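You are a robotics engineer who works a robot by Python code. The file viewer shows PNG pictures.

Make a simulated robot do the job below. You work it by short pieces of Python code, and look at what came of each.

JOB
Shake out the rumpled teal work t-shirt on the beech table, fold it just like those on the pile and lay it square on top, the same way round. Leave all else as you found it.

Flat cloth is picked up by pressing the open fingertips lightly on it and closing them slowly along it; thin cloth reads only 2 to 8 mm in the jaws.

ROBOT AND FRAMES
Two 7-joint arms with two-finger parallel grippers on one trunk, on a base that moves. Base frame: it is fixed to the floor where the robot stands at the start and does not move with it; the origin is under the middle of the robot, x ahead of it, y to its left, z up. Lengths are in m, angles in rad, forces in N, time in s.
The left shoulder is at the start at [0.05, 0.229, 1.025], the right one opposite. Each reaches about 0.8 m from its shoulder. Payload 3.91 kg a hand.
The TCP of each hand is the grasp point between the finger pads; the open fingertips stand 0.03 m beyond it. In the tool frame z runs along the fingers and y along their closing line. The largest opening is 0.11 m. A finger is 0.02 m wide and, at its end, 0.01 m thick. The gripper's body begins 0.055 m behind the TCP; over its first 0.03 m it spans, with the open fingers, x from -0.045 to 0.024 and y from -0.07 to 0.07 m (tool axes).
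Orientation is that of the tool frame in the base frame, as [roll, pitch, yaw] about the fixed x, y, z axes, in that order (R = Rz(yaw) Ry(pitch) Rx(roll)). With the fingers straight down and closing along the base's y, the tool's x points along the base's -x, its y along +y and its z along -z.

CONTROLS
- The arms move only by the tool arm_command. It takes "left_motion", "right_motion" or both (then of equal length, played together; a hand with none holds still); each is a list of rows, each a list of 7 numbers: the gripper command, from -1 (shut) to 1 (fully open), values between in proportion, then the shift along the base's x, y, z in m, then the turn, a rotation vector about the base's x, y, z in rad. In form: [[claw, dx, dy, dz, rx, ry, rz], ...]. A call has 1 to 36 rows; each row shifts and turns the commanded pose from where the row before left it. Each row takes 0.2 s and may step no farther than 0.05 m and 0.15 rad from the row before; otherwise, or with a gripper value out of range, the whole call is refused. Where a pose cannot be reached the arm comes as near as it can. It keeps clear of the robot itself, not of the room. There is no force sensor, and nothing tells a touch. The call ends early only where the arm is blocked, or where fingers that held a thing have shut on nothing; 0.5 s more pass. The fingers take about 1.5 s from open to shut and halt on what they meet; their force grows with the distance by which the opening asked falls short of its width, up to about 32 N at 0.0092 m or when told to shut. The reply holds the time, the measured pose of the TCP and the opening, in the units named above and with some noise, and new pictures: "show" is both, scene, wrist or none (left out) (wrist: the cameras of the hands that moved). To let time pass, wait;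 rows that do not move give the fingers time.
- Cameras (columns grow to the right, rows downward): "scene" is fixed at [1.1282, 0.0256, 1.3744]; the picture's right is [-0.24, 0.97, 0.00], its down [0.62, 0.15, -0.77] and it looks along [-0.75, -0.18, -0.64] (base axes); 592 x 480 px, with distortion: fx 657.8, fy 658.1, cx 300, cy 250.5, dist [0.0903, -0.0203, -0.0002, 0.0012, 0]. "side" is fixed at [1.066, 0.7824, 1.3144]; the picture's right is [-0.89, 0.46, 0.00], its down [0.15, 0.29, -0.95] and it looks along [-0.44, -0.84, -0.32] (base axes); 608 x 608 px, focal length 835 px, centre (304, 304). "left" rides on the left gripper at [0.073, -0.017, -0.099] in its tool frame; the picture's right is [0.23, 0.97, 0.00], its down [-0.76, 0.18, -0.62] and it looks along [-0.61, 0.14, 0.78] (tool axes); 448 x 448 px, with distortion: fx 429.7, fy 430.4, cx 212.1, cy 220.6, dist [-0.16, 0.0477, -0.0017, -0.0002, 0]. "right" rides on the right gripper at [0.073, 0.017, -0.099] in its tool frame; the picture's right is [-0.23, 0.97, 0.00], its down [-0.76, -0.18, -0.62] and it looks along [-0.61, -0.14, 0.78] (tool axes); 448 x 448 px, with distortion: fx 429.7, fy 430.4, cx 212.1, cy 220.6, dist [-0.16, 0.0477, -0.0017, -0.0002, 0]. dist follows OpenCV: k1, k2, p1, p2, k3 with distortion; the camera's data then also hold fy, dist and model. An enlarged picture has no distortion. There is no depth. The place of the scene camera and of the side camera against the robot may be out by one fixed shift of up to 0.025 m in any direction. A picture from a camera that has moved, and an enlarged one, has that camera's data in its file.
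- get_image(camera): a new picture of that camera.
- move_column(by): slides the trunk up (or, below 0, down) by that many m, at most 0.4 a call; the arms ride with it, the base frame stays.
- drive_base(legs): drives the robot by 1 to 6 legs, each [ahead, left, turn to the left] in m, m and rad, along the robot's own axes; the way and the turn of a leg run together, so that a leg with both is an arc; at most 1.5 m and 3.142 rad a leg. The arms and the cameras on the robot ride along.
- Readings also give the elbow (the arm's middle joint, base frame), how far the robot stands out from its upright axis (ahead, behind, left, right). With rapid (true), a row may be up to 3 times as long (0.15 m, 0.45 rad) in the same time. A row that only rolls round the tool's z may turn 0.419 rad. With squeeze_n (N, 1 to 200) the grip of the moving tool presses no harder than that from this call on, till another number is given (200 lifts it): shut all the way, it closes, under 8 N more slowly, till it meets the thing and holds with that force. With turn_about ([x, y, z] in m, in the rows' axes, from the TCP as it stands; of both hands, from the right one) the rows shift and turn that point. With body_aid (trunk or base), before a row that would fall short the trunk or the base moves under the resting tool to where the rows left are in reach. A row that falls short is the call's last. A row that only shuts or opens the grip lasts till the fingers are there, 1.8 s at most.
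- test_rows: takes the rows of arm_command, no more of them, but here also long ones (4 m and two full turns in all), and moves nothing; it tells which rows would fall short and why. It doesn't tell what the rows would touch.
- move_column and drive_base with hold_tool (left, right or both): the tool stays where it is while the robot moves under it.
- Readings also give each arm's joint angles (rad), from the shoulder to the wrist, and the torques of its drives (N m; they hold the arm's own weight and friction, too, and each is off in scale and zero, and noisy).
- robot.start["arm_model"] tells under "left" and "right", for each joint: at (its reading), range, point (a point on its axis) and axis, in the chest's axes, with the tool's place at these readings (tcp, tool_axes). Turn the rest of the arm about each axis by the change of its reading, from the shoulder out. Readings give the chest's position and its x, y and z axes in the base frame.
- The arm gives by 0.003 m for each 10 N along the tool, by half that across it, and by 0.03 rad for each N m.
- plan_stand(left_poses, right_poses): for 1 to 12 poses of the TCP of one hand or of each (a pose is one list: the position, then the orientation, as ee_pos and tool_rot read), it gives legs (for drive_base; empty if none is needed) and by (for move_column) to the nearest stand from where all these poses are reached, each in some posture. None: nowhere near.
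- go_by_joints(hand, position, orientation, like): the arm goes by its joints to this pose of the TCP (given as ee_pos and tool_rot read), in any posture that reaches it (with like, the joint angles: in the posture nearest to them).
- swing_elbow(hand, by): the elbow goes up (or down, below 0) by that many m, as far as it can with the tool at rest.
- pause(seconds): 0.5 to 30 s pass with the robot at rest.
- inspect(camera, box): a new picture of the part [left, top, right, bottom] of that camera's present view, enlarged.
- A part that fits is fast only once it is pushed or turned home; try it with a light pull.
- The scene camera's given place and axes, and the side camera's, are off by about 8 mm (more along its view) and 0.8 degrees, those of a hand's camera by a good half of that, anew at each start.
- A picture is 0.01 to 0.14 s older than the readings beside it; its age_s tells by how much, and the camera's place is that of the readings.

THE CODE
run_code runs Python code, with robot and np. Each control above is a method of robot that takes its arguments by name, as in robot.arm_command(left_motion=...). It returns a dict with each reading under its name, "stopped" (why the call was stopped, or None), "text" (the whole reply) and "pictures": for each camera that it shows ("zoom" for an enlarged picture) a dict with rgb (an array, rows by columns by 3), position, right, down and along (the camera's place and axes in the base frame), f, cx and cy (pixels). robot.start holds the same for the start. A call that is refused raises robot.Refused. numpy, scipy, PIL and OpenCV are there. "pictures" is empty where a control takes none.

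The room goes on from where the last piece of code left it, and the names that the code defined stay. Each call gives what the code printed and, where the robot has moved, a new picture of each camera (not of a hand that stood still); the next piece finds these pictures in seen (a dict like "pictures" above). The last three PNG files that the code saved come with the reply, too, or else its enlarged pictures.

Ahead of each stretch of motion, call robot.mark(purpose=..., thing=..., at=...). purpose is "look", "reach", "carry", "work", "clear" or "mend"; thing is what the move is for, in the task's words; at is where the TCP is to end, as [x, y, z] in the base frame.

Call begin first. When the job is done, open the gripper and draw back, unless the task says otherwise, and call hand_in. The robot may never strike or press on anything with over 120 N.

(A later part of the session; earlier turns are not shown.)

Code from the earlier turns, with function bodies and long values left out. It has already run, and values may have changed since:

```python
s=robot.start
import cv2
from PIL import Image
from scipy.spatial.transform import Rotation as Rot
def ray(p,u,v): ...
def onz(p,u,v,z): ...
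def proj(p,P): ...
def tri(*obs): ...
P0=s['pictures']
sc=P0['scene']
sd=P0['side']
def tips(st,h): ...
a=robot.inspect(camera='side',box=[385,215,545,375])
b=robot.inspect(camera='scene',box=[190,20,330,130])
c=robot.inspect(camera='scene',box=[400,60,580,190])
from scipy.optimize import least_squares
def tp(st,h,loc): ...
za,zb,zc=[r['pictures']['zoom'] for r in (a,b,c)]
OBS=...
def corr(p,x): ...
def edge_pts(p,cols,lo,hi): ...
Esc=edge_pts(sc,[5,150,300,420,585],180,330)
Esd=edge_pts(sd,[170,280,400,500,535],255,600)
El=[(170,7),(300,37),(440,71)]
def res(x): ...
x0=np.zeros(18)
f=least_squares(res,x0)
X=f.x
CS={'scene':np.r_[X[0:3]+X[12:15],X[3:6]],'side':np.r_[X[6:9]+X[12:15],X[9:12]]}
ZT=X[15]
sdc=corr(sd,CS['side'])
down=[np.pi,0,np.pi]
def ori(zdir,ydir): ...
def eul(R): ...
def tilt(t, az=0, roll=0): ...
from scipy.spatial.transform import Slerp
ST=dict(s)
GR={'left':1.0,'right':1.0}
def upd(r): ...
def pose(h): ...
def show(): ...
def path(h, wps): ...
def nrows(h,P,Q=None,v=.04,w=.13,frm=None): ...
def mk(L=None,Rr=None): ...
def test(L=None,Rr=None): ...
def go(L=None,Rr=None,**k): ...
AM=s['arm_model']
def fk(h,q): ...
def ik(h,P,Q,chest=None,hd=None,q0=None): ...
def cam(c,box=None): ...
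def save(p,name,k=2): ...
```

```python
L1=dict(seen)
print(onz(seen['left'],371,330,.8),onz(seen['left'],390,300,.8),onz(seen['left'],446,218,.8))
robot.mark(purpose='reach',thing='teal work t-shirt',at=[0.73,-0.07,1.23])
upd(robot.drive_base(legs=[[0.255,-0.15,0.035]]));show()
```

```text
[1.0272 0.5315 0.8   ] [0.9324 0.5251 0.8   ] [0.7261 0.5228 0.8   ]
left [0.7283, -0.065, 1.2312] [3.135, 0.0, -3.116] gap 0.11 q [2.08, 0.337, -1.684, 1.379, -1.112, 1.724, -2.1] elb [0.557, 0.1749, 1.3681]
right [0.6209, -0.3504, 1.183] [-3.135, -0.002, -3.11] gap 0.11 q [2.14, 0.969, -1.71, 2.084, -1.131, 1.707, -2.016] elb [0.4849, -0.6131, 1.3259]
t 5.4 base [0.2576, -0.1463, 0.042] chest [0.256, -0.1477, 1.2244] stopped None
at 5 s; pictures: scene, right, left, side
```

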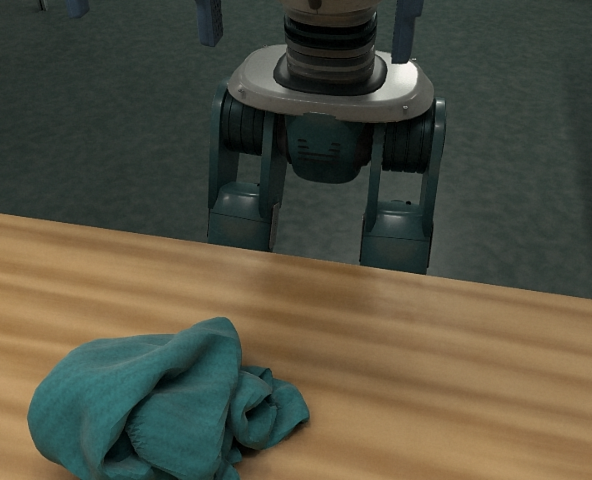

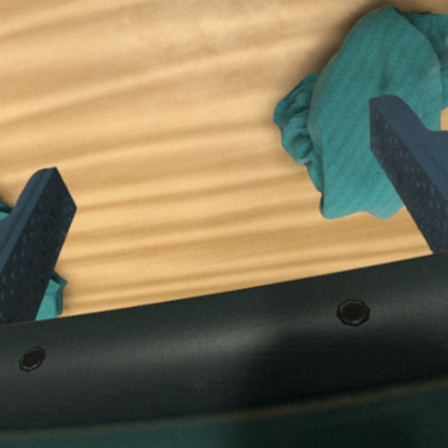

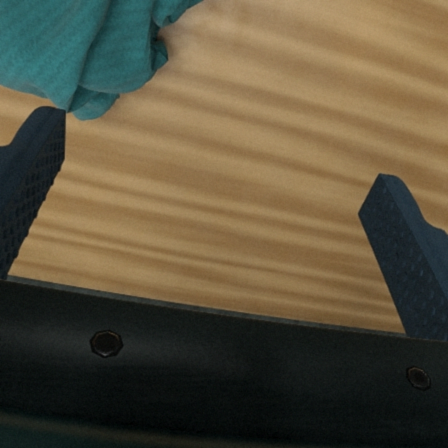

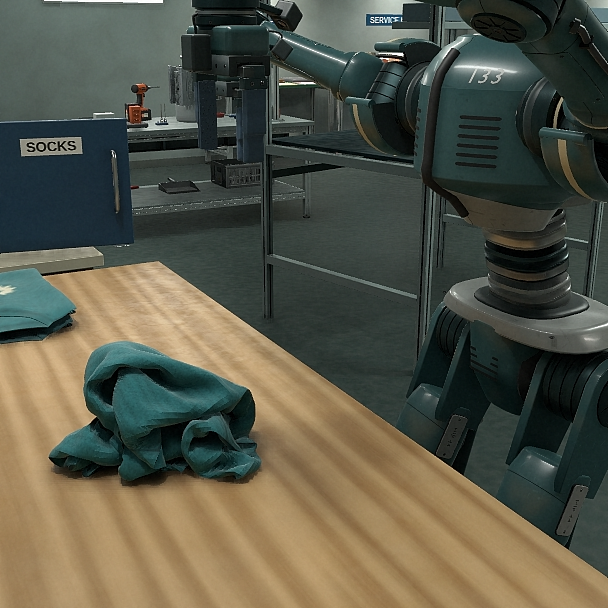

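```python
L2=dict(seen)
print('far edge',onz(seen['left'],100,286,.8),onz(seen['left'],300,318,.8))
CAMP={'left':np.array([.073,-.017,-.099]),'right':np.array([.073,.017,-.099])}
CAMD={'left':np.array([-.45,.10,.91]),'right':np.array([-.45,-.10,.91])}
def lookpose(h,C,T,az=None):
    C=np.array(C,float);d=np.array(T,float)-C;d/=np.linalg.norm(d);u=CAMD[h]/np.linalg.norm(CAMD[h])
    if az is None:
        o=least_squares(lambda x:tilt(x[0],x[1])@u-d,[0.1,np.arctan2(d[1],d[0])]);R=tilt(*o.x)
    else:
        R0=tilt(0,az);a=R0@u;ax=np.cross(a,d);R=Rot.from_rotvec(ax/np.linalg.norm(ax)*np.arccos(a@d)).as_matrix()@R0
    return C-R@CAMP[h],R
PR,QR=lookpose('right',[0.60,-0.70,1.36],[0.92,-0.82,0.84],az=0.0)
PL,QL=lookpose('left',[0.60,-0.10,1.33],[0.78,-0.19,0.85],az=0.0)
print(PR,eul(QR),ik('right',PR,QR));print(PL,eul(QL),ik('left',PL,QL))
n=max(nrows('right',PR,QR),nrows('left',PL,QL));print(n)
test([(PL,QL,1,n)],[(PR,QR,1,n)])
```

```text
far edge [ 1.2644 -0.1343  0.8   ] [1.2606 0.2557 0.8   ]
[ 0.6808 -0.7282  1.27  ] [np.float64(-3.0525562479152852), np.float64(0.09181018532024288), np.float64(3.1108777378092287)] (array([ 2.6484,  1.2883, -2.1905,  1.3232, -1.571 ,  1.9241, -2.982 ]), 0.042737426522691815, array([ 0.3864, -0.6649,  1.3087]))
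[ 0.6628 -0.1162  1.2241] [np.float64(-2.887785843160881), np.float64(-0.08465149563614438), np.float64(3.01837621171078)] (array([ 2.0084,  0.3972, -1.5572,  1.5912, -0.9652,  1.5551, -2.0488]), 2.3573486809108423e-06, array([0.5577, 0.1957, 1.349 ]))
10
TEST right hand would fall short: row 9, 10 (row 9: joint 6, 7 at its end (1 is at the shoulder); short by 0.03 m and 0.017 rad; another posture of the arm reaches the last pose; with body_aid the robot looks for a place from which the rows are in reach)
at 5 s; pictures: scene, side
```

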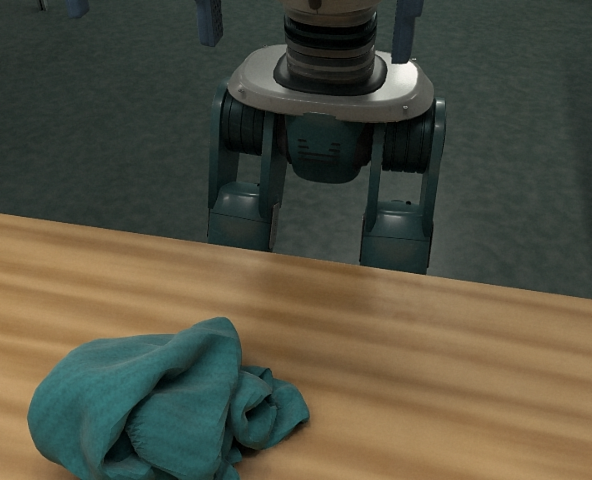

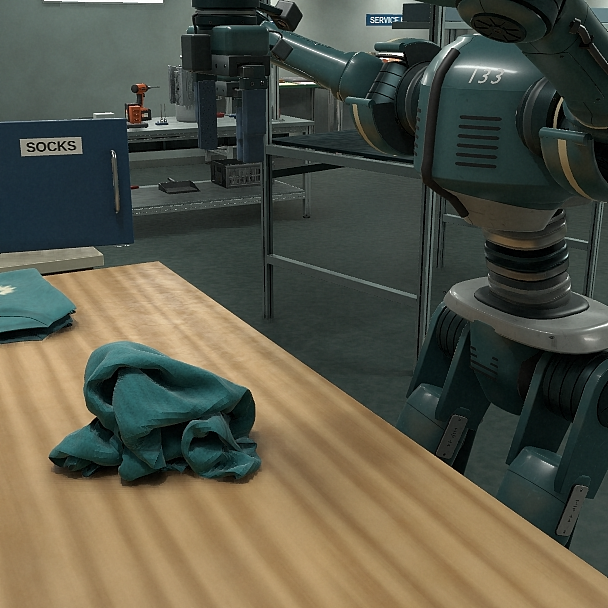

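```python
PR,QR=lookpose('right',[0.58,-0.64,1.32],[0.92,-0.82,0.84])
print(PR,eul(QR),ik('right',PR,QR))
n=max(nrows('right',PR,QR),nrows('left',PL,QL));print(n)
t=test([(PL,QL,1,n)],[(PR,QR,1,n)])
if 'short' not in t['text']:
    robot.mark(purpose='look',thing='pile of folded t-shirts',at=list(map(float,PR)))
    go([(PL,QL,1,n)],[(PR,QR,1,n)]);show()
```

```text
[ 0.6616 -0.6859  1.2384] [np.float64(3.141592653589793), np.float64(0.2103353109913293), np.float64(2.812090793317858)] (array([ 2.27  ,  1.4523, -1.6887,  1.5003, -1.6196,  1.9582, -2.7576]), 6.831407188148372e-06, array([ 0.373 , -0.6777,  1.2588]))
9
TEST every row is in reach
left [0.6623, -0.1165, 1.2244] [-2.89, -0.084, 3.018] gap 0.11 q [1.998, 0.405, -1.541, 1.599, -0.976, 1.567, -2.035] elb [0.5609, 0.196, 1.3461]
right [0.6619, -0.6864, 1.2385] [3.138, 0.213, 2.81] gap 0.11 q [2.204, 1.443, -1.62, 1.492, -1.621, 1.957, -2.759] elb [0.3731, -0.6778, 1.258]
t 7.8 base [0.2579, -0.1465, 0.042] chest [0.2563, -0.1476, 1.2239] stopped None
at 8 s; pictures: scene, right, left, side
```

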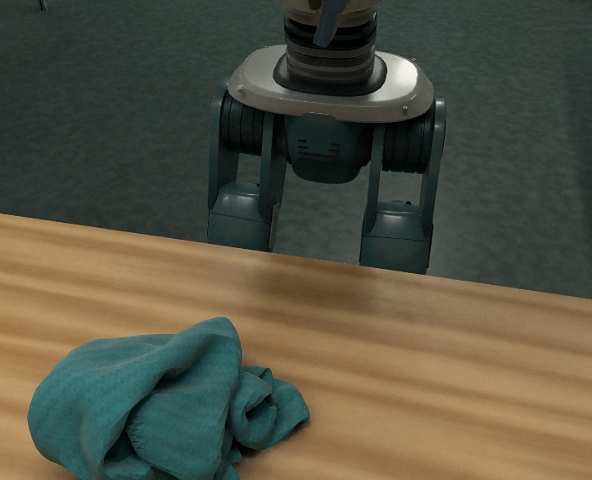

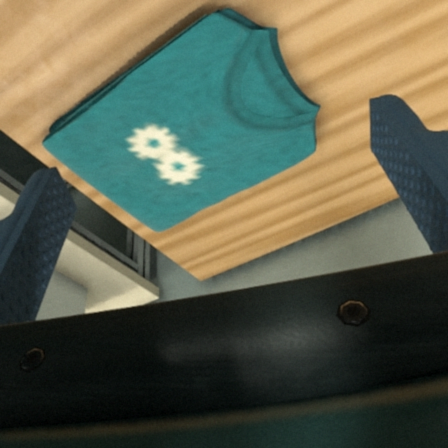

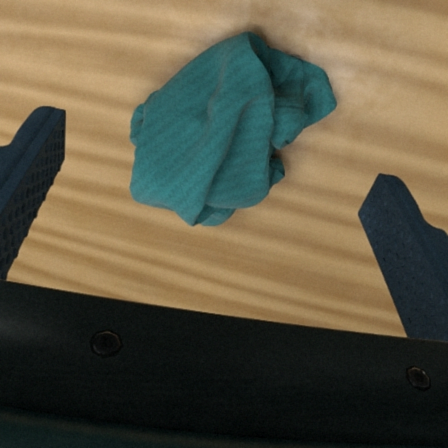

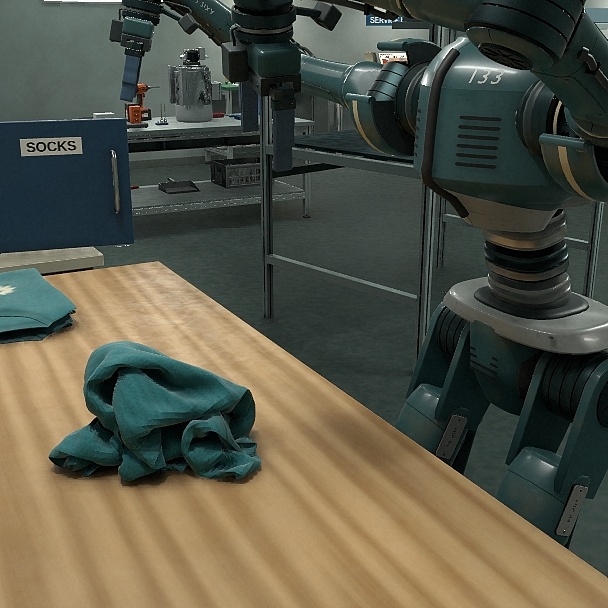

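```python
L3=dict(seen)
zp1=cam('right',[35,0,335,300]);zp2=cam('right',[35,30,175,170]);zp3=cam('right',[150,0,330,180])
```

```text
at 8 s; pictures: 037_zoom.png, 038_zoom.png, 039_zoom.png
```

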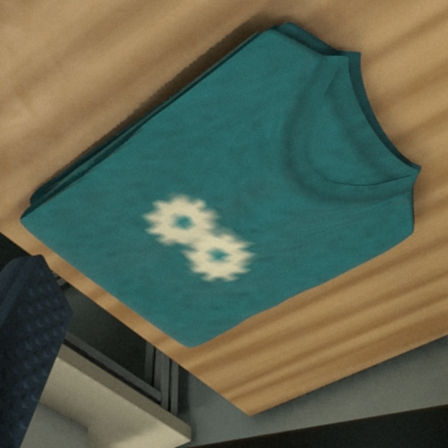

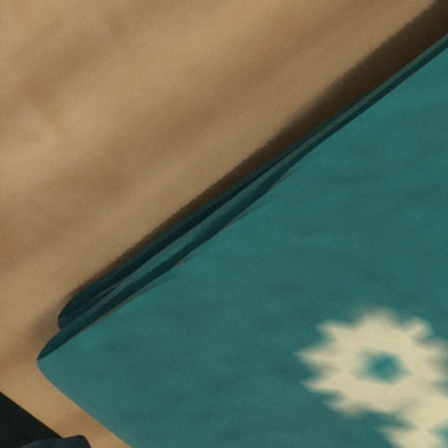

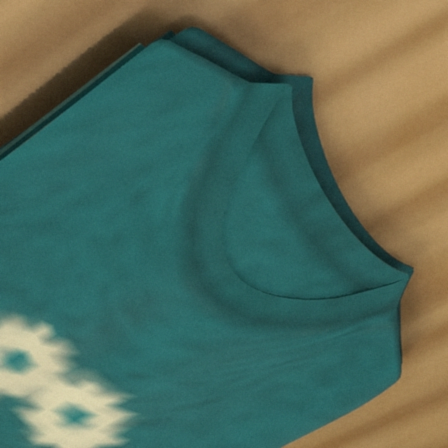

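```python
zs=cam('side',[0,255,100,355])
for n,a_,b_ in(('neck',(292,438),(zp3,291,85)),('shoulder',(465,325),(zp3,165,41)),('foldcorner',(218,85),(zp2,38,358)),('lowneck',(260,518),(zp3,311,77)),('lowsh',(442,400),(zp3,190,28))):
    print(n,tri((zs,*a_),b_))
print('table corner',onz(L3['right'],203,280,.8))
def ortho(p,z,x0,x1,y0,y1,res=0.001,grid=0.05,name=None):
    # top view: up = +x, left = +y
    xs=np.arange(x1,x0,-res);ys=np.arange(y1,y0,-res)
    Xg,Yg=np.meshgrid(xs,ys,indexing='ij');P=np.stack([Xg.ravel(),Yg.ravel(),np.full(Xg.size,z)],1)
    D=P-p['position'];c=np.stack([D@p['right'],D@p['down'],D@p['along']],1)
    x=c[:,0]/c[:,2];y=c[:,1]/c[:,2];r2=x*x+y*y;bad=(c[:,2]<=0)|(r2>1.2)
    if p.get('dist') is not None:
        k1,k2,p1,p2,k3=p['dist'];k=1+k1*r2+k2*r2**2+k3*r2**3
        x,y=x*k+2*p1*x*y+p2*(r2+2*x*x),y*k+p1*(r2+2*y*y)+2*p2*x*y
    u=x*p['f']+p['cx'];v=y*p.get('fy',p['f'])+p['cy'];u[bad]=-10
    im=cv2.remap(np.ascontiguousarray(p['rgb']),u.reshape(Xg.shape).astype(np.float32),v.reshape(Xg.shape).astype(np.float32),cv2.INTER_CUBIC)
    if grid:
        ov=im.copy()
        for gx in np.arange(np.ceil(x0/grid-1e-6)*grid,x1,grid):
            r=int(round((x1-gx)/res));cv2.line(ov,(0,r),(im.shape[1],r),(255,255,255),1)
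        for gy in np.arange(np.ceil(y0/grid-1e-6)*grid,y1,grid):
            r=int(round((y1-gy)/res));cv2.line(ov,(r,0),(r,im.shape[0]),(255,255,255),1)
        im=cv2.addWeighted(im,.75,ov,.25,0)
        for gx in np.arange(np.ceil(x0/grid-1e-6)*grid,x1,grid): cv2.putText(im,'%.2f'%gx,(2,int((x1-gx)/res)-2),0,.38,(255,255,0),1)
        for gy in np.arange(np.ceil(y0/grid-1e-6)*grid,y1,grid): cv2.putText(im,'%.2f'%gy,(int((y1-gy)/res)+1,11),0,.35,(255,255,0),1)
    if name: Image.fromarray(im).save(name+'.png')
    return im
ortho(zp1,0.845,0.7,1.15,-1.1,-0.55,res=.0006,name='pile')
zs2=cam('side',[20,295,90,350]);save(zs2,'pileside',1.5)
```

```text
neck (array([ 0.8413, -0.6879,  0.815 ]), [0.0003, 0.0003])
shoulder (array([ 0.781 , -0.7279,  0.8291]), [0.0006, 0.0006])
foldcorner (array([ 0.801 , -1.0399,  0.8276]), [0.0003, 0.0003])
lowneck (array([ 0.8539, -0.6791,  0.7948]), [0.0002, 0.0002])
lowsh (array([ 0.7912, -0.7181,  0.8092]), [0.0, 0.0])
table corner [ 1.2981 -1.0771  0.8   ]
at 8 s; pictures: pile.png, pileside.png
```

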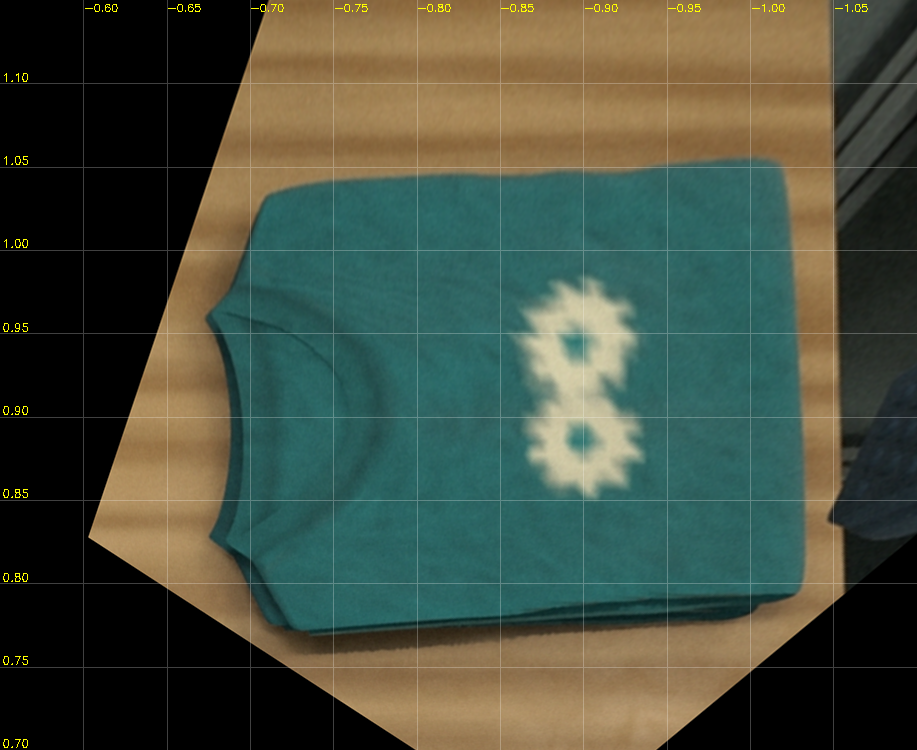

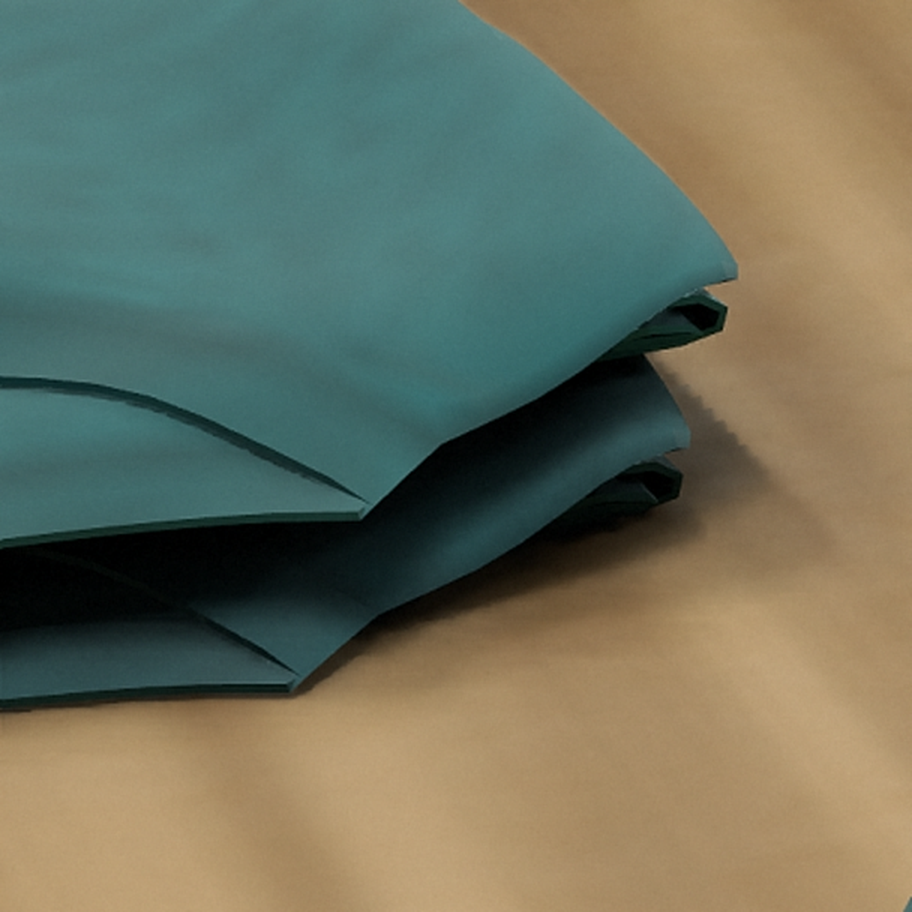

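```python
h1=cam('left',[120,20,345,245]);h2=cam('side',[40,310,270,540]);h3=cam('scene',[20,290,320,480])
save(h1,'h1');save(h2,'h2',1.8);save(h3,'h3')
```

```text
at 8 s; pictures: h1.png, h2.png, h3.png
```

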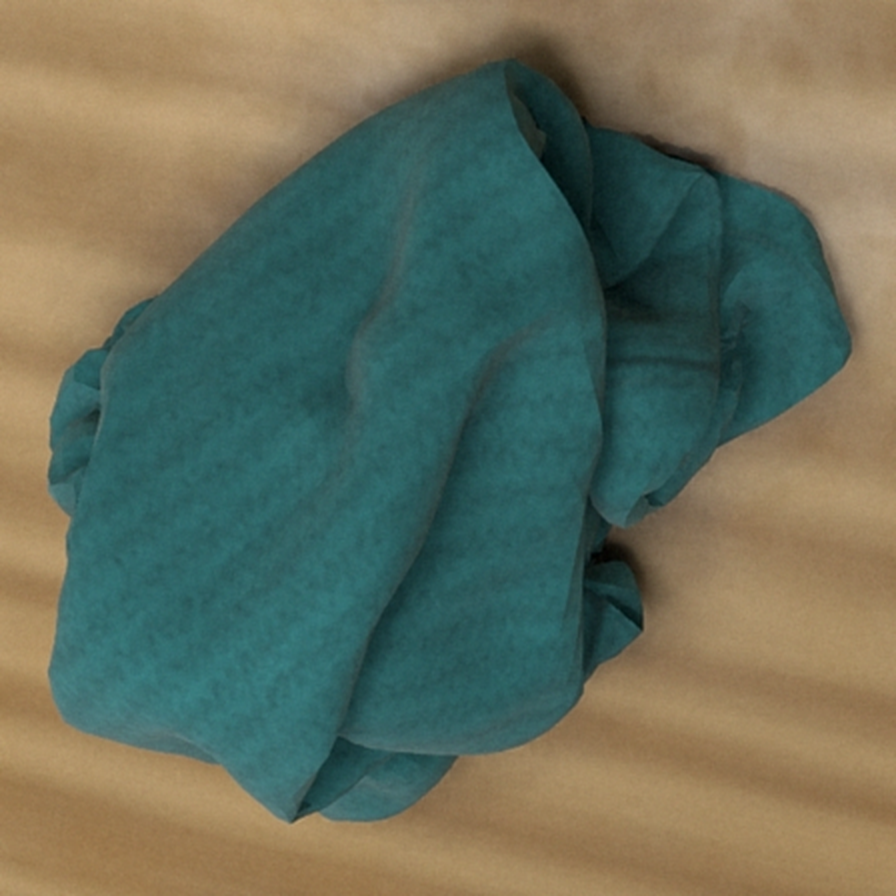

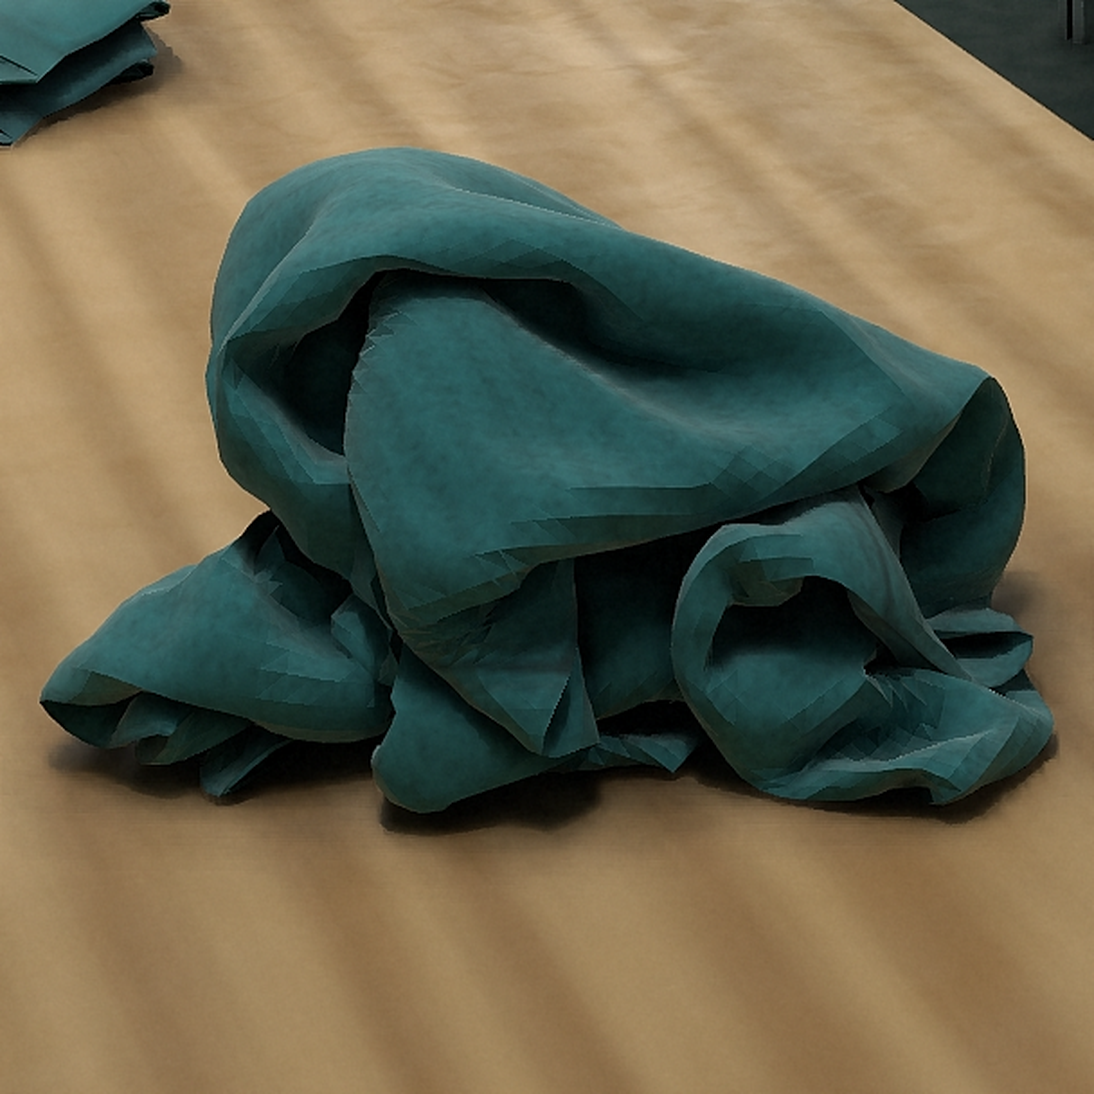

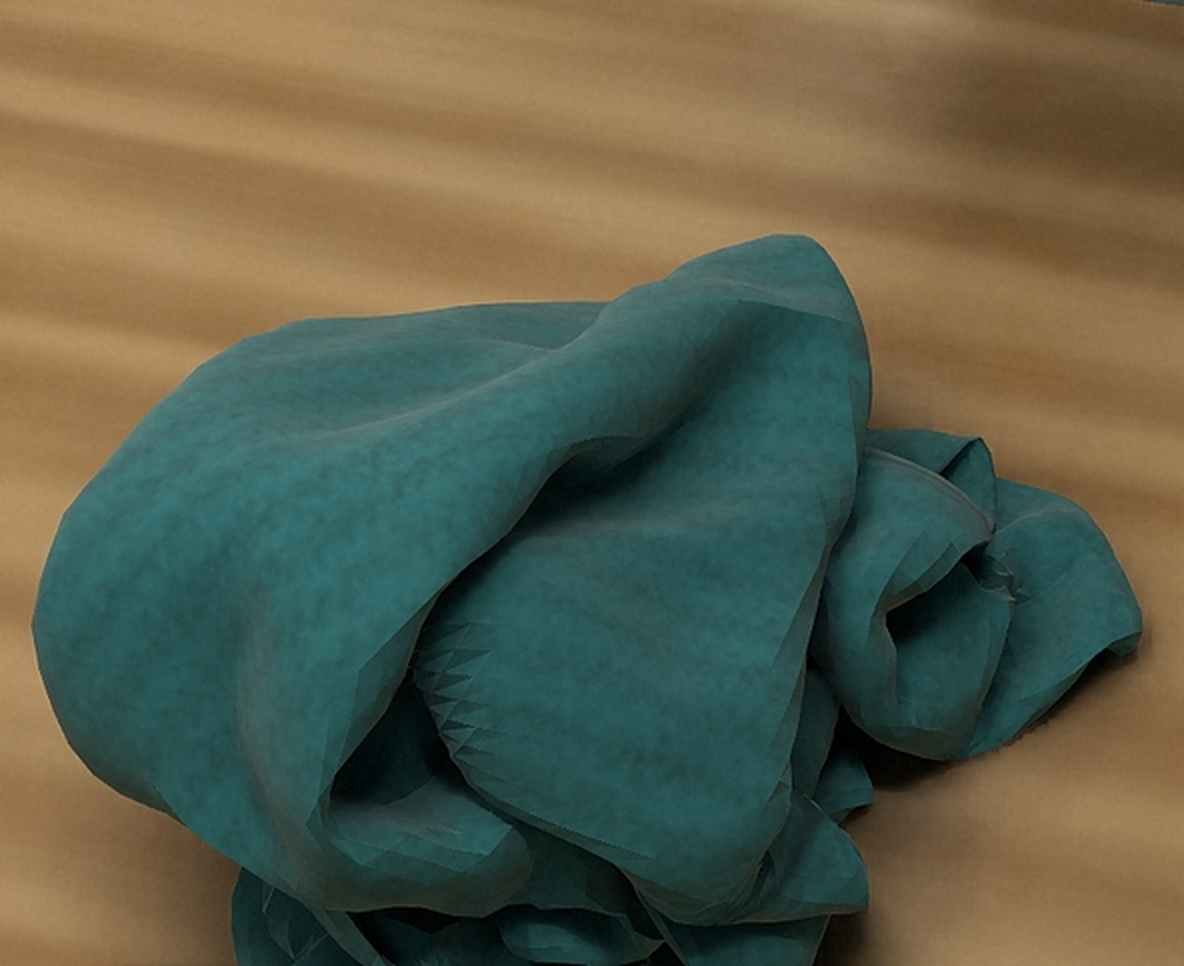

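```python
h4=cam('left',[255,40,345,160]);h5=cam('side',[170,400,270,490]);h6=cam('scene',[220,355,320,460])
save(h4,'h1');save(h5,'h2',1.5);save(h6,'h3',1.5)
```

```text
at 8 s; pictures: h1.png, h2.png, h3.png
```

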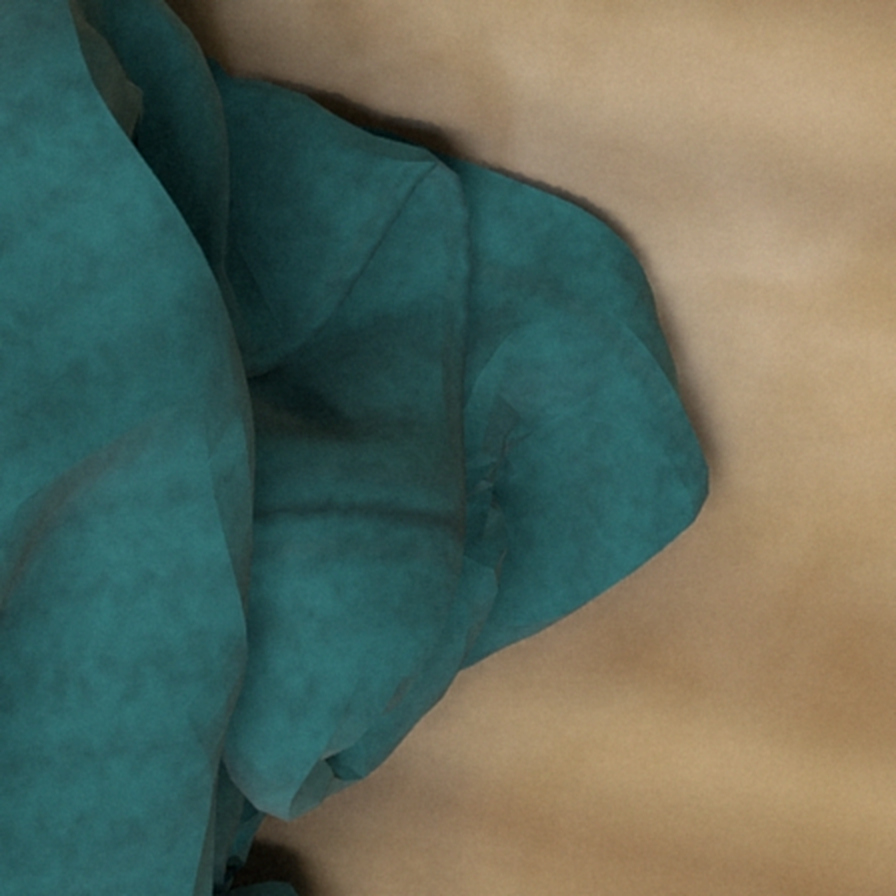

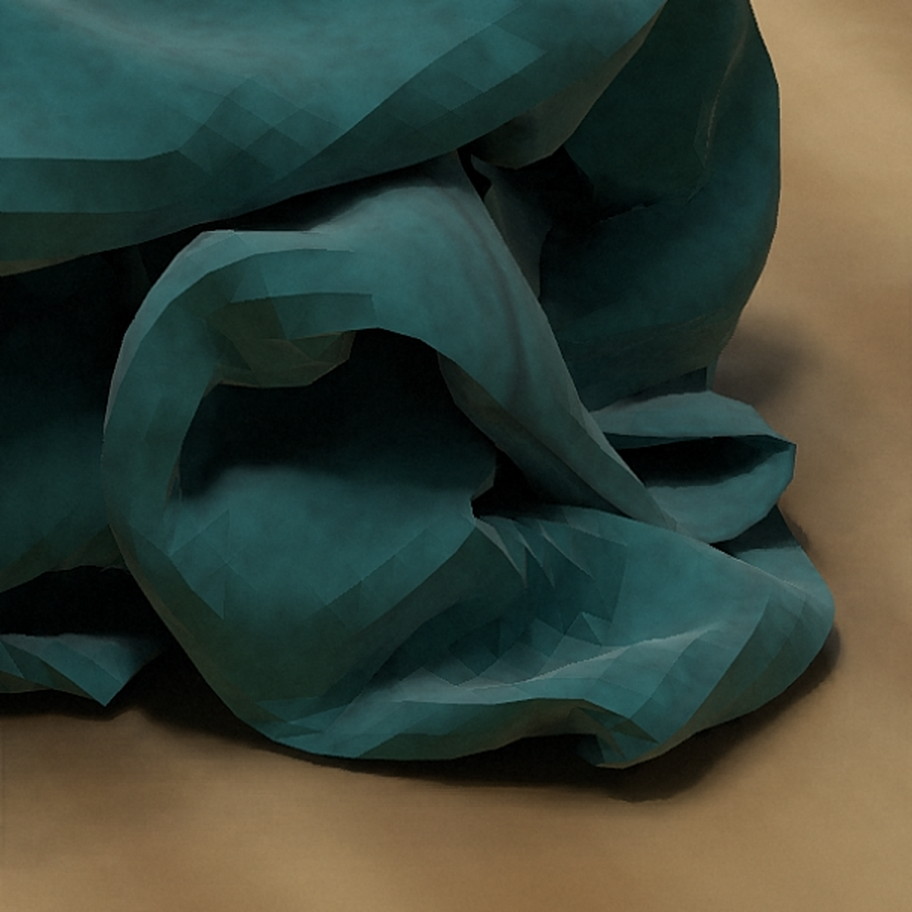

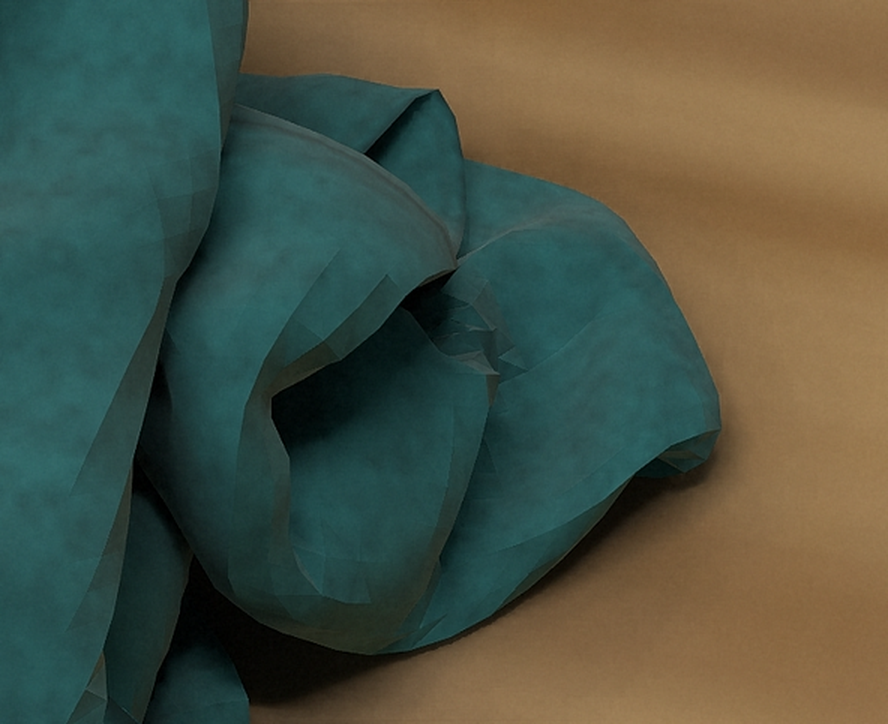

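```python
def T3(a,b,c): return tri((h4,a[0]/2,a[1]/2),(h5,b[0]/1.5,b[1]/1.5),(h6,c[0]/1.5,c[1]/1.5))
print('tip',T3((435,160),(795,445),(438,90)))
print('tip l-sd',tri((h4,217,80),(h5,530,297)),'l-sc',tri((h4,217,80),(h6,292,60)))
print('seam',T3((460,520),(520,400),(455,265)))
print('seam in',T3((255,510),(470,200),(235,110)))
print('outer',T3((705,500),(615,765),(718,435)))
print('ring',T3((290,818),(205,235),(240,520)))
print('top',tri((h1,505/2,62/2),(h2,990/1.8,380/1.8),(h3,790/2,235/2)))
print('far',tri((h1,295/2,820/2),(h2,220/1.8,350/1.8),(h3,320/2,820/2)))
for k,p in(('L2r',L2['right']),('L1r',L1['right'])): 
    Image.fromarray(p['rgb'][0:300,200:448]).resize((744,900),Image.LANCZOS).save(k+'.png')
```

```text
tip (array([ 0.6845, -0.1083,  0.818 ]), [0.0026, 0.0008, 0.0029])
tip l-sd (array([ 0.6843, -0.1061,  0.8192]), [0.0004, 0.0004]) l-sc (array([ 0.6849, -0.1085,  0.8175]), [0.0026, 0.0026])
seam (array([ 0.7325, -0.0916,  0.8431]), [0.0026, 0.0017, 0.0033])
seam in (array([ 0.7293, -0.1229,  0.861 ]), [0.0033, 0.0034, 0.0043])
outer (array([ 0.7317, -0.0531,  0.8092]), [0.0034, 0.0023, 0.0026])
ring (array([ 0.7799, -0.1061,  0.8632]), [0.0023, 0.0127, 0.0136])
top (array([ 0.6649, -0.1672,  0.8638]), [0.0077, 0.0058, 0.0027])
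far (array([ 0.8793, -0.1869,  0.9087]), [0.0032, 0.0019, 0.0032])
at 8 s; pictures: L2r.png, L1r.png
```

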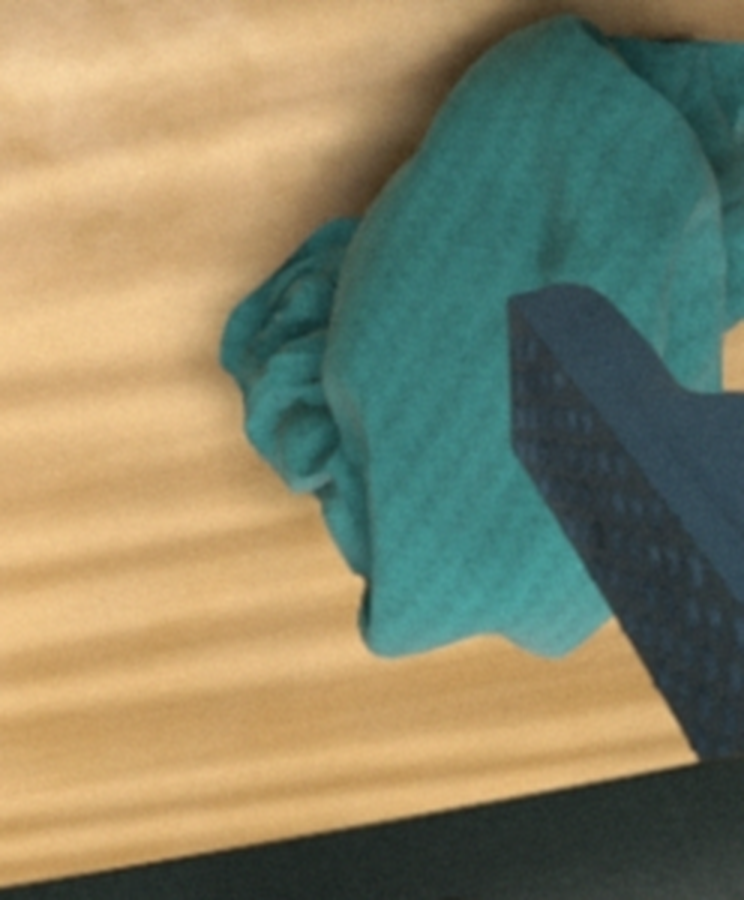

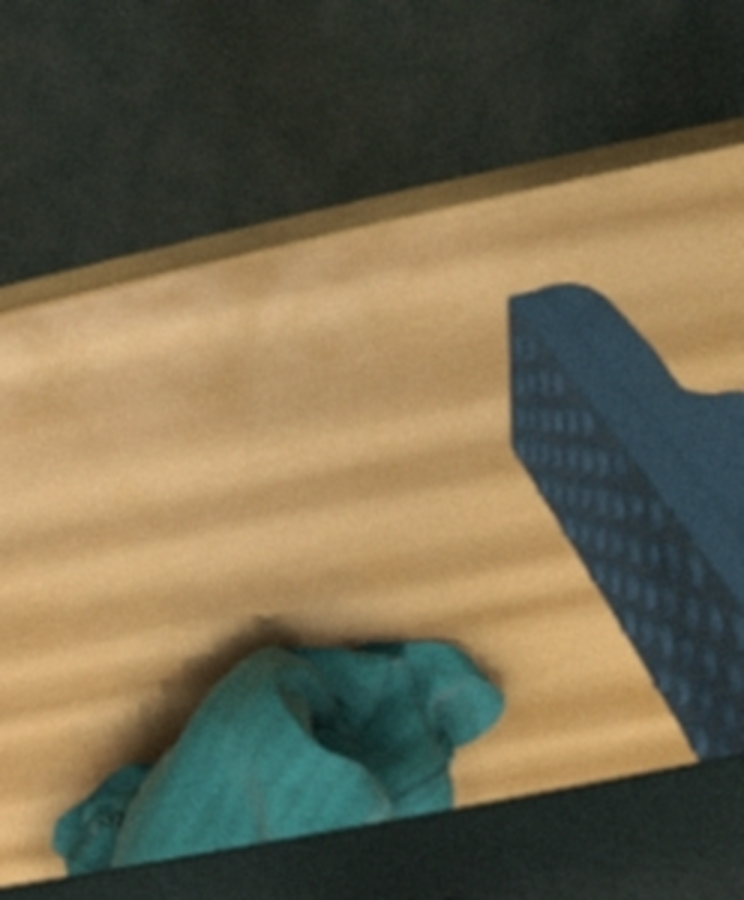

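```python
print('hole',tri((h5,340/1.5,400/1.5),(h6,330/1.5,390/1.5)))
print('valley',tri((h5,680/1.5,535/1.5),(h4,465/2,330/2)))
D=np.deg2rad
for roll in(0,np.pi,):
  for P,t,az in(([.735,-.095,.847],50,-90),([.735,-.095,.847],45,-70),([.75,-.05,1.3],60,-70),([.75,-.05,1.62],80,-50)):
    q0=np.array(ST['left_joint angles']);q0[6]=-0.5 if roll==0 else 2
    q,e,el=ik('left',P,tilt(D(t),D(az),roll),q0=q0);print(roll,P,t,az,q.round(2),round(e,4),el)
for az in (90,):
  for P,t in(([.75,-.15,1.15],80),([.75,-.35,1.5],50)):
    q0=np.array(ST['right_joint angles']);q0[6]=-0.5
    q,e,el=ik('right',P,tilt(D(t),D(az)),q0=q0);print(P,t,az,q.round(2),round(e,4),el)
```

```text
hole (array([ 0.7547, -0.1058,  0.8407]), [0.0032, 0.0032])
valley (array([ 0.7081, -0.0946,  0.8167]), [0.0009, 0.0009])
0 [0.735, -0.095, 0.847] 50 -90 [ 1.54  0.31 -2.49  1.31 -2.77 -0.55 -2.2 ] 0.0 [0.5913 0.1787 1.2   ]
0 [0.735, -0.095, 0.847] 45 -70 [ 1.55  0.4  -2.39  1.55 -2.64 -0.09 -2.16] 0.0 [0.5821 0.204  1.2028]
0 [0.75, -0.05, 1.3] 60 -70 [ 1.42  0.67 -0.76  1.88 -1.57  1.25 -2.98] 0.0504 [0.5396 0.2753 1.1993]
0 [0.75, -0.05, 1.62] 80 -50 [ 2.1   0.41 -0.79  1.16 -1.57  1.23 -2.98] 0.0129 [0.5358 0.203  1.382 ]
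3.141592653589793 [0.735, -0.095, 0.847] 50 -90 [ 0.89  0.53 -1.32  1.31 -1.26  0.85 -1.26] 0.0 [0.5099 0.2312 1.0531]
3.141592653589793 [0.735, -0.095, 0.847] 45 -70 [ 1.15  0.6  -1.77  1.55 -1.56  0.39 -0.49] 0.0 [0.5322 0.252  1.1119]
3.141592653589793 [0.75, -0.05, 1.3] 60 -70 [ 1.58  0.77 -1.03  1.7  -1.19  1.11 -0.29] 0.0 [0.5231 0.2955 1.2375]
3.141592653589793 [0.75, -0.05, 1.62] 80 -50 [ 2.25  0.48 -1.1   1.08 -1.25  1.1   0.02] 0.0 [0.5066 0.2182 1.4088]
[0.75, -0.15, 1.15] 80 90 [ 1.65  0.76 -1.8   1.68 -0.    0.62  1.5 ] 0.0 [ 0.5611 -0.5645  1.2375]
[0.75, -0.35, 1.5] 50 90 [ 2.31  0.48 -1.55  0.49 -0.59  1.99  2.22] 0.0 [ 0.5304 -0.4894  1.4169]
at 8 s; pictures: none, as the robot has not moved
```

```python
def N(t,az,roll=0): return tilt(D(t),D(az),np.pi+D(roll))
def gg(w): return w/0.055-1
Q1=N(62,-90);G1=np.array([.728,-.093,.851]);pre=G1-Q1[:,2]*.085
mid=np.array([.715,-.02,1.02]);Qm=N(35,-110)
wp=[(mid,Qm,gg(.07),nrows('left',mid,Qm,w=.14)),(pre,Q1,gg(.05),5)]
print(wp[0][3]);t=test(wp)
if 'short' not in t['text']:
    robot.mark(purpose='reach',thing='teal work t-shirt',at=list(map(float,G1)))
    go(wp);show()
```

```text
10
TEST every row is in reach
left [0.7286, -0.0177, 0.8907] [-3.14, -1.084, -1.566] gap 0.0501 q [1.086, 0.775, -1.621, 1.363, -0.552, 0.831, -1.749] elb [0.4991, 0.292, 1.114]
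right [0.6612, -0.6862, 1.2387] [3.138, 0.213, 2.81] gap 0.11 q [2.204, 1.445, -1.62, 1.497, -1.621, 1.957, -2.756] elb [0.3732, -0.6779, 1.259]
t 11.3 base [0.2579, -0.1465, 0.042] chest [0.2561, -0.1479, 1.2245] stopped None
at 11 s; pictures: scene, left, side
```

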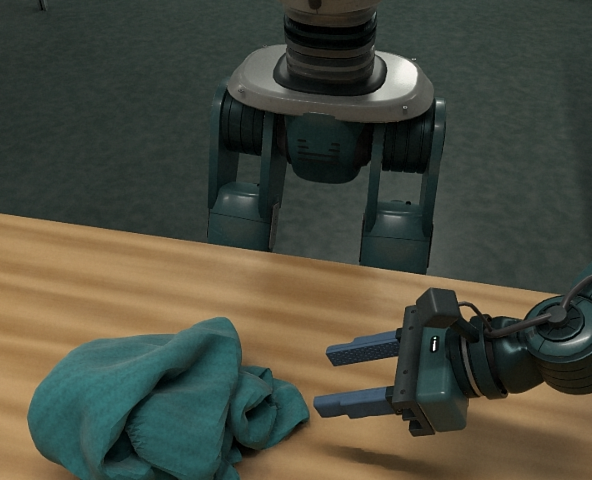

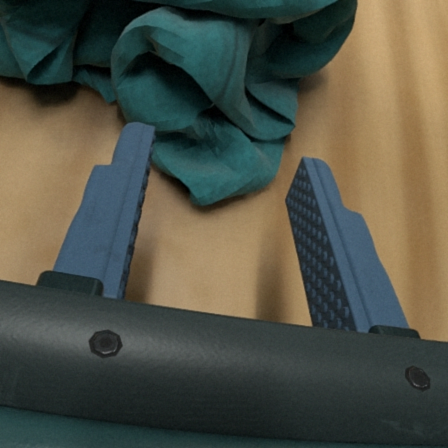

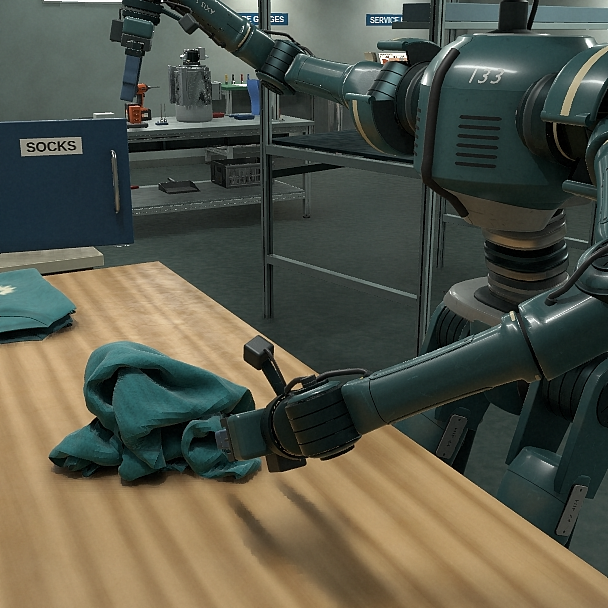

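```python
z=cam('left',[110,0,330,220])
def mark_pts(p,pts,name,k=2):
    im=cv2.resize(np.ascontiguousarray(p['rgb']),None,fx=k,fy=k,interpolation=cv2.INTER_CUBIC)
    for i,uv in enumerate(proj(p,pts)):
        c=tuple(int(x*k) for x in uv);cv2.circle(im,c,4,(255,0,0),-1);cv2.putText(im,str(i),c,0,.6,(255,255,0),1)
    Image.fromarray(im).save(name+'.png')
pts=[G1+Q1@np.array([0,sg*.03,d]) for sg in(-1,1) for d in(0,.03)]+[G1,[.7325,-.0916,.8431],[.6845,-.1083,.818]]
mark_pts(z,pts,'g1')
```

```text
at 11 s; pictures: g1.png
```

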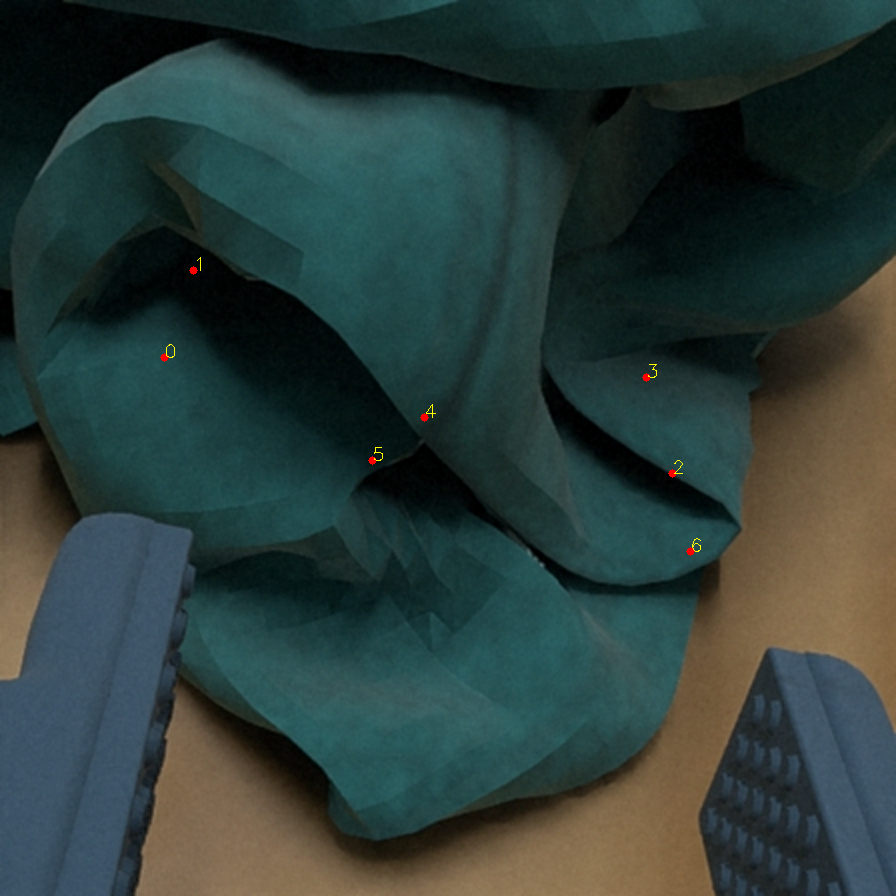

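```python
G1=np.array([.724,-.095,.850])
go([(G1,Q1,None,4),(None,None,-1,1)]);show()
a1=cam('left');save(a1,'g1',1.5)
robot.mark(purpose='work',thing='teal work t-shirt',at=[.73,.02,1.05])
go([([.728,-.04,.91],Q1,None,3),([.73,.02,1.05],N(65,-80),None,5)]);show()
```

```text
left [0.724, -0.0946, 0.8501] [-3.14, -1.082, -1.576] gap 0.0034 q [1.014, 0.581, -1.628, 1.281, -0.595, 0.712, -1.737] elb [0.5219, 0.244, 1.081]
right [0.6613, -0.6861, 1.2389] [3.138, 0.213, 2.81] gap 0.11 q [2.204, 1.445, -1.62, 1.497, -1.621, 1.957, -2.756] elb [0.3732, -0.6779, 1.259]
t 13.3 base [0.2579, -0.1465, 0.042] chest [0.2561, -0.1478, 1.2244] stopped None
left [0.7296, 0.0201, 1.0505] [3.128, -1.129, -1.384] gap 0.0034 q [1.391, 1.066, -1.627, 1.731, -0.562, 0.754, -1.374] elb [0.4528, 0.35, 1.1931]
right [0.6613, -0.6862, 1.2388] [3.138, 0.213, 2.81] gap 0.11 q [2.206, 1.443, -1.62, 1.496, -1.621, 1.958, -2.756] elb [0.373, -0.6778, 1.2579]
t 15.4 base [0.2579, -0.1465, 0.042] chest [0.2561, -0.1477, 1.2238] stopped None
at 16 s; pictures: scene, left, side, g1.png
```

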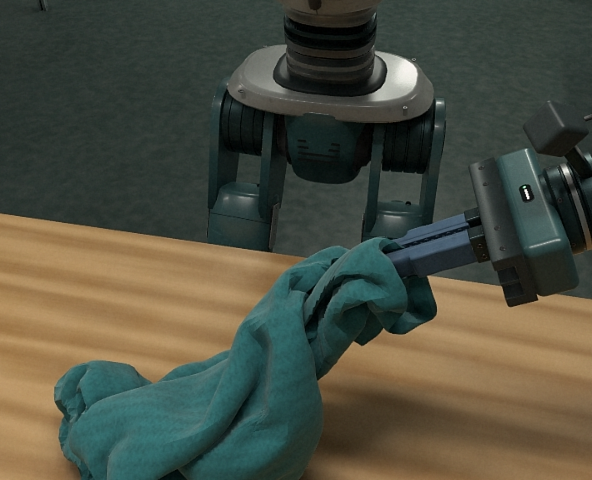

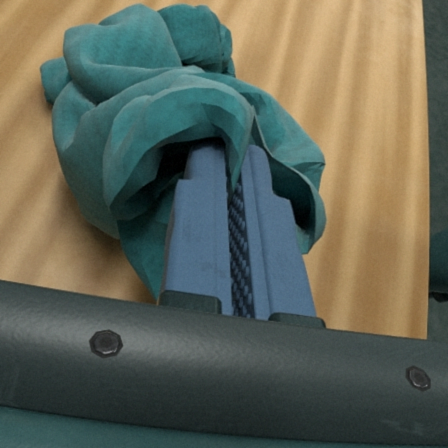

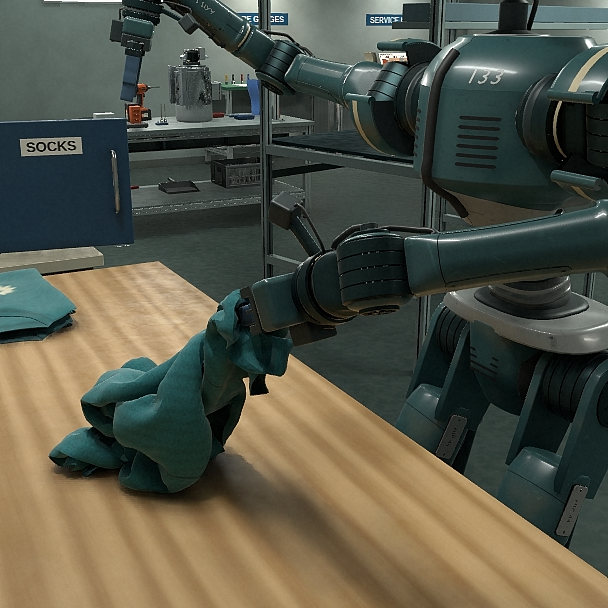

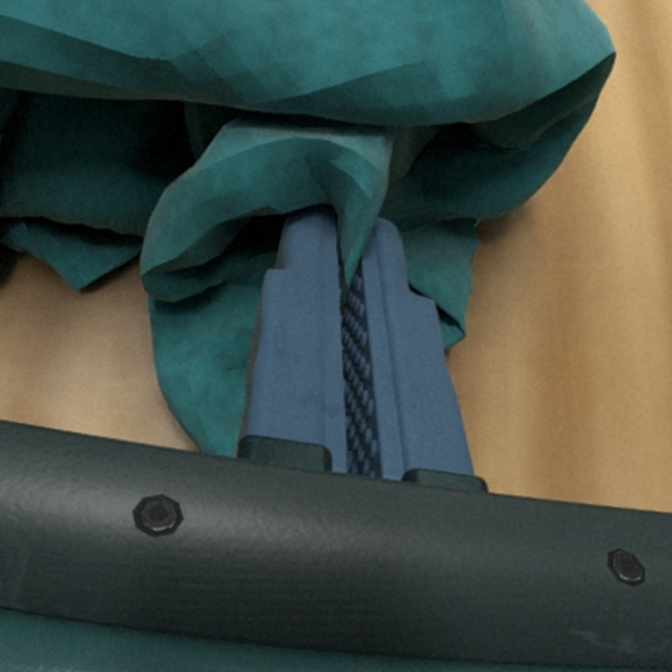

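```python
def jrot(h,P,Q,q0=None,g=None,n=None,arc=0.0,verbose=True):
    # straight line in position, orientation by way of the joints
    qa=np.array(ST[h+'_joint angles']);qb,e,el=ik(h,P,Q,q0=qa if q0 is None else q0)
    if verbose: print(h,'q',qb.round(2),'err',round(e,4))
    Rz=Rot.from_euler('z',ST['robot x, y, heading'][2]).as_matrix();p0,R0=pose(h)
    ts=np.linspace(0,1,61);Rs=[Rz@fk(h,qa+(qb-qa)*t)[1] for t in ts];Rs[0]=R0;Rs[-1]=Q
    Rs=Rot.from_matrix(np.array(Rs));cum=np.r_[0,np.cumsum((Rs[1:]*Rs[:-1].inv()).magnitude()+1e-6)]
    m=max(int(np.ceil(cum[-1]/.14)),int(np.ceil((np.linalg.norm(P-p0)+2*abs(arc))/.042)),n or 1)
    sl=Slerp(cum/cum[-1],Rs);g0=GR[h];g=g0 if g is None else g
    return [(p0+(np.array(P)-p0)*t+np.array([0,0,arc*np.sin(np.pi*t)]),sl(t).as_matrix(),g0+(g-g0)*t,1) for t in np.arange(1,m+1)/m]
PRv=np.array([.68,-.50,1.33]);q0=np.array([1.8,1,-1.6,1.8,-.5,.8,0])
wr=jrot('right',PRv,N(92,75),q0=q0,g=gg(.11));print(len(wr))
wl=[([.74,-.04,1.62],N(75,-60),None,len(wr))]
t=test(wl,wr)
```

```text
right q [ 1.87  1.58 -1.55  1.61 -0.06  1.24 -1.25] err 0.0
17
TEST every row is in reach
at 16 s; pictures: scene, side
```

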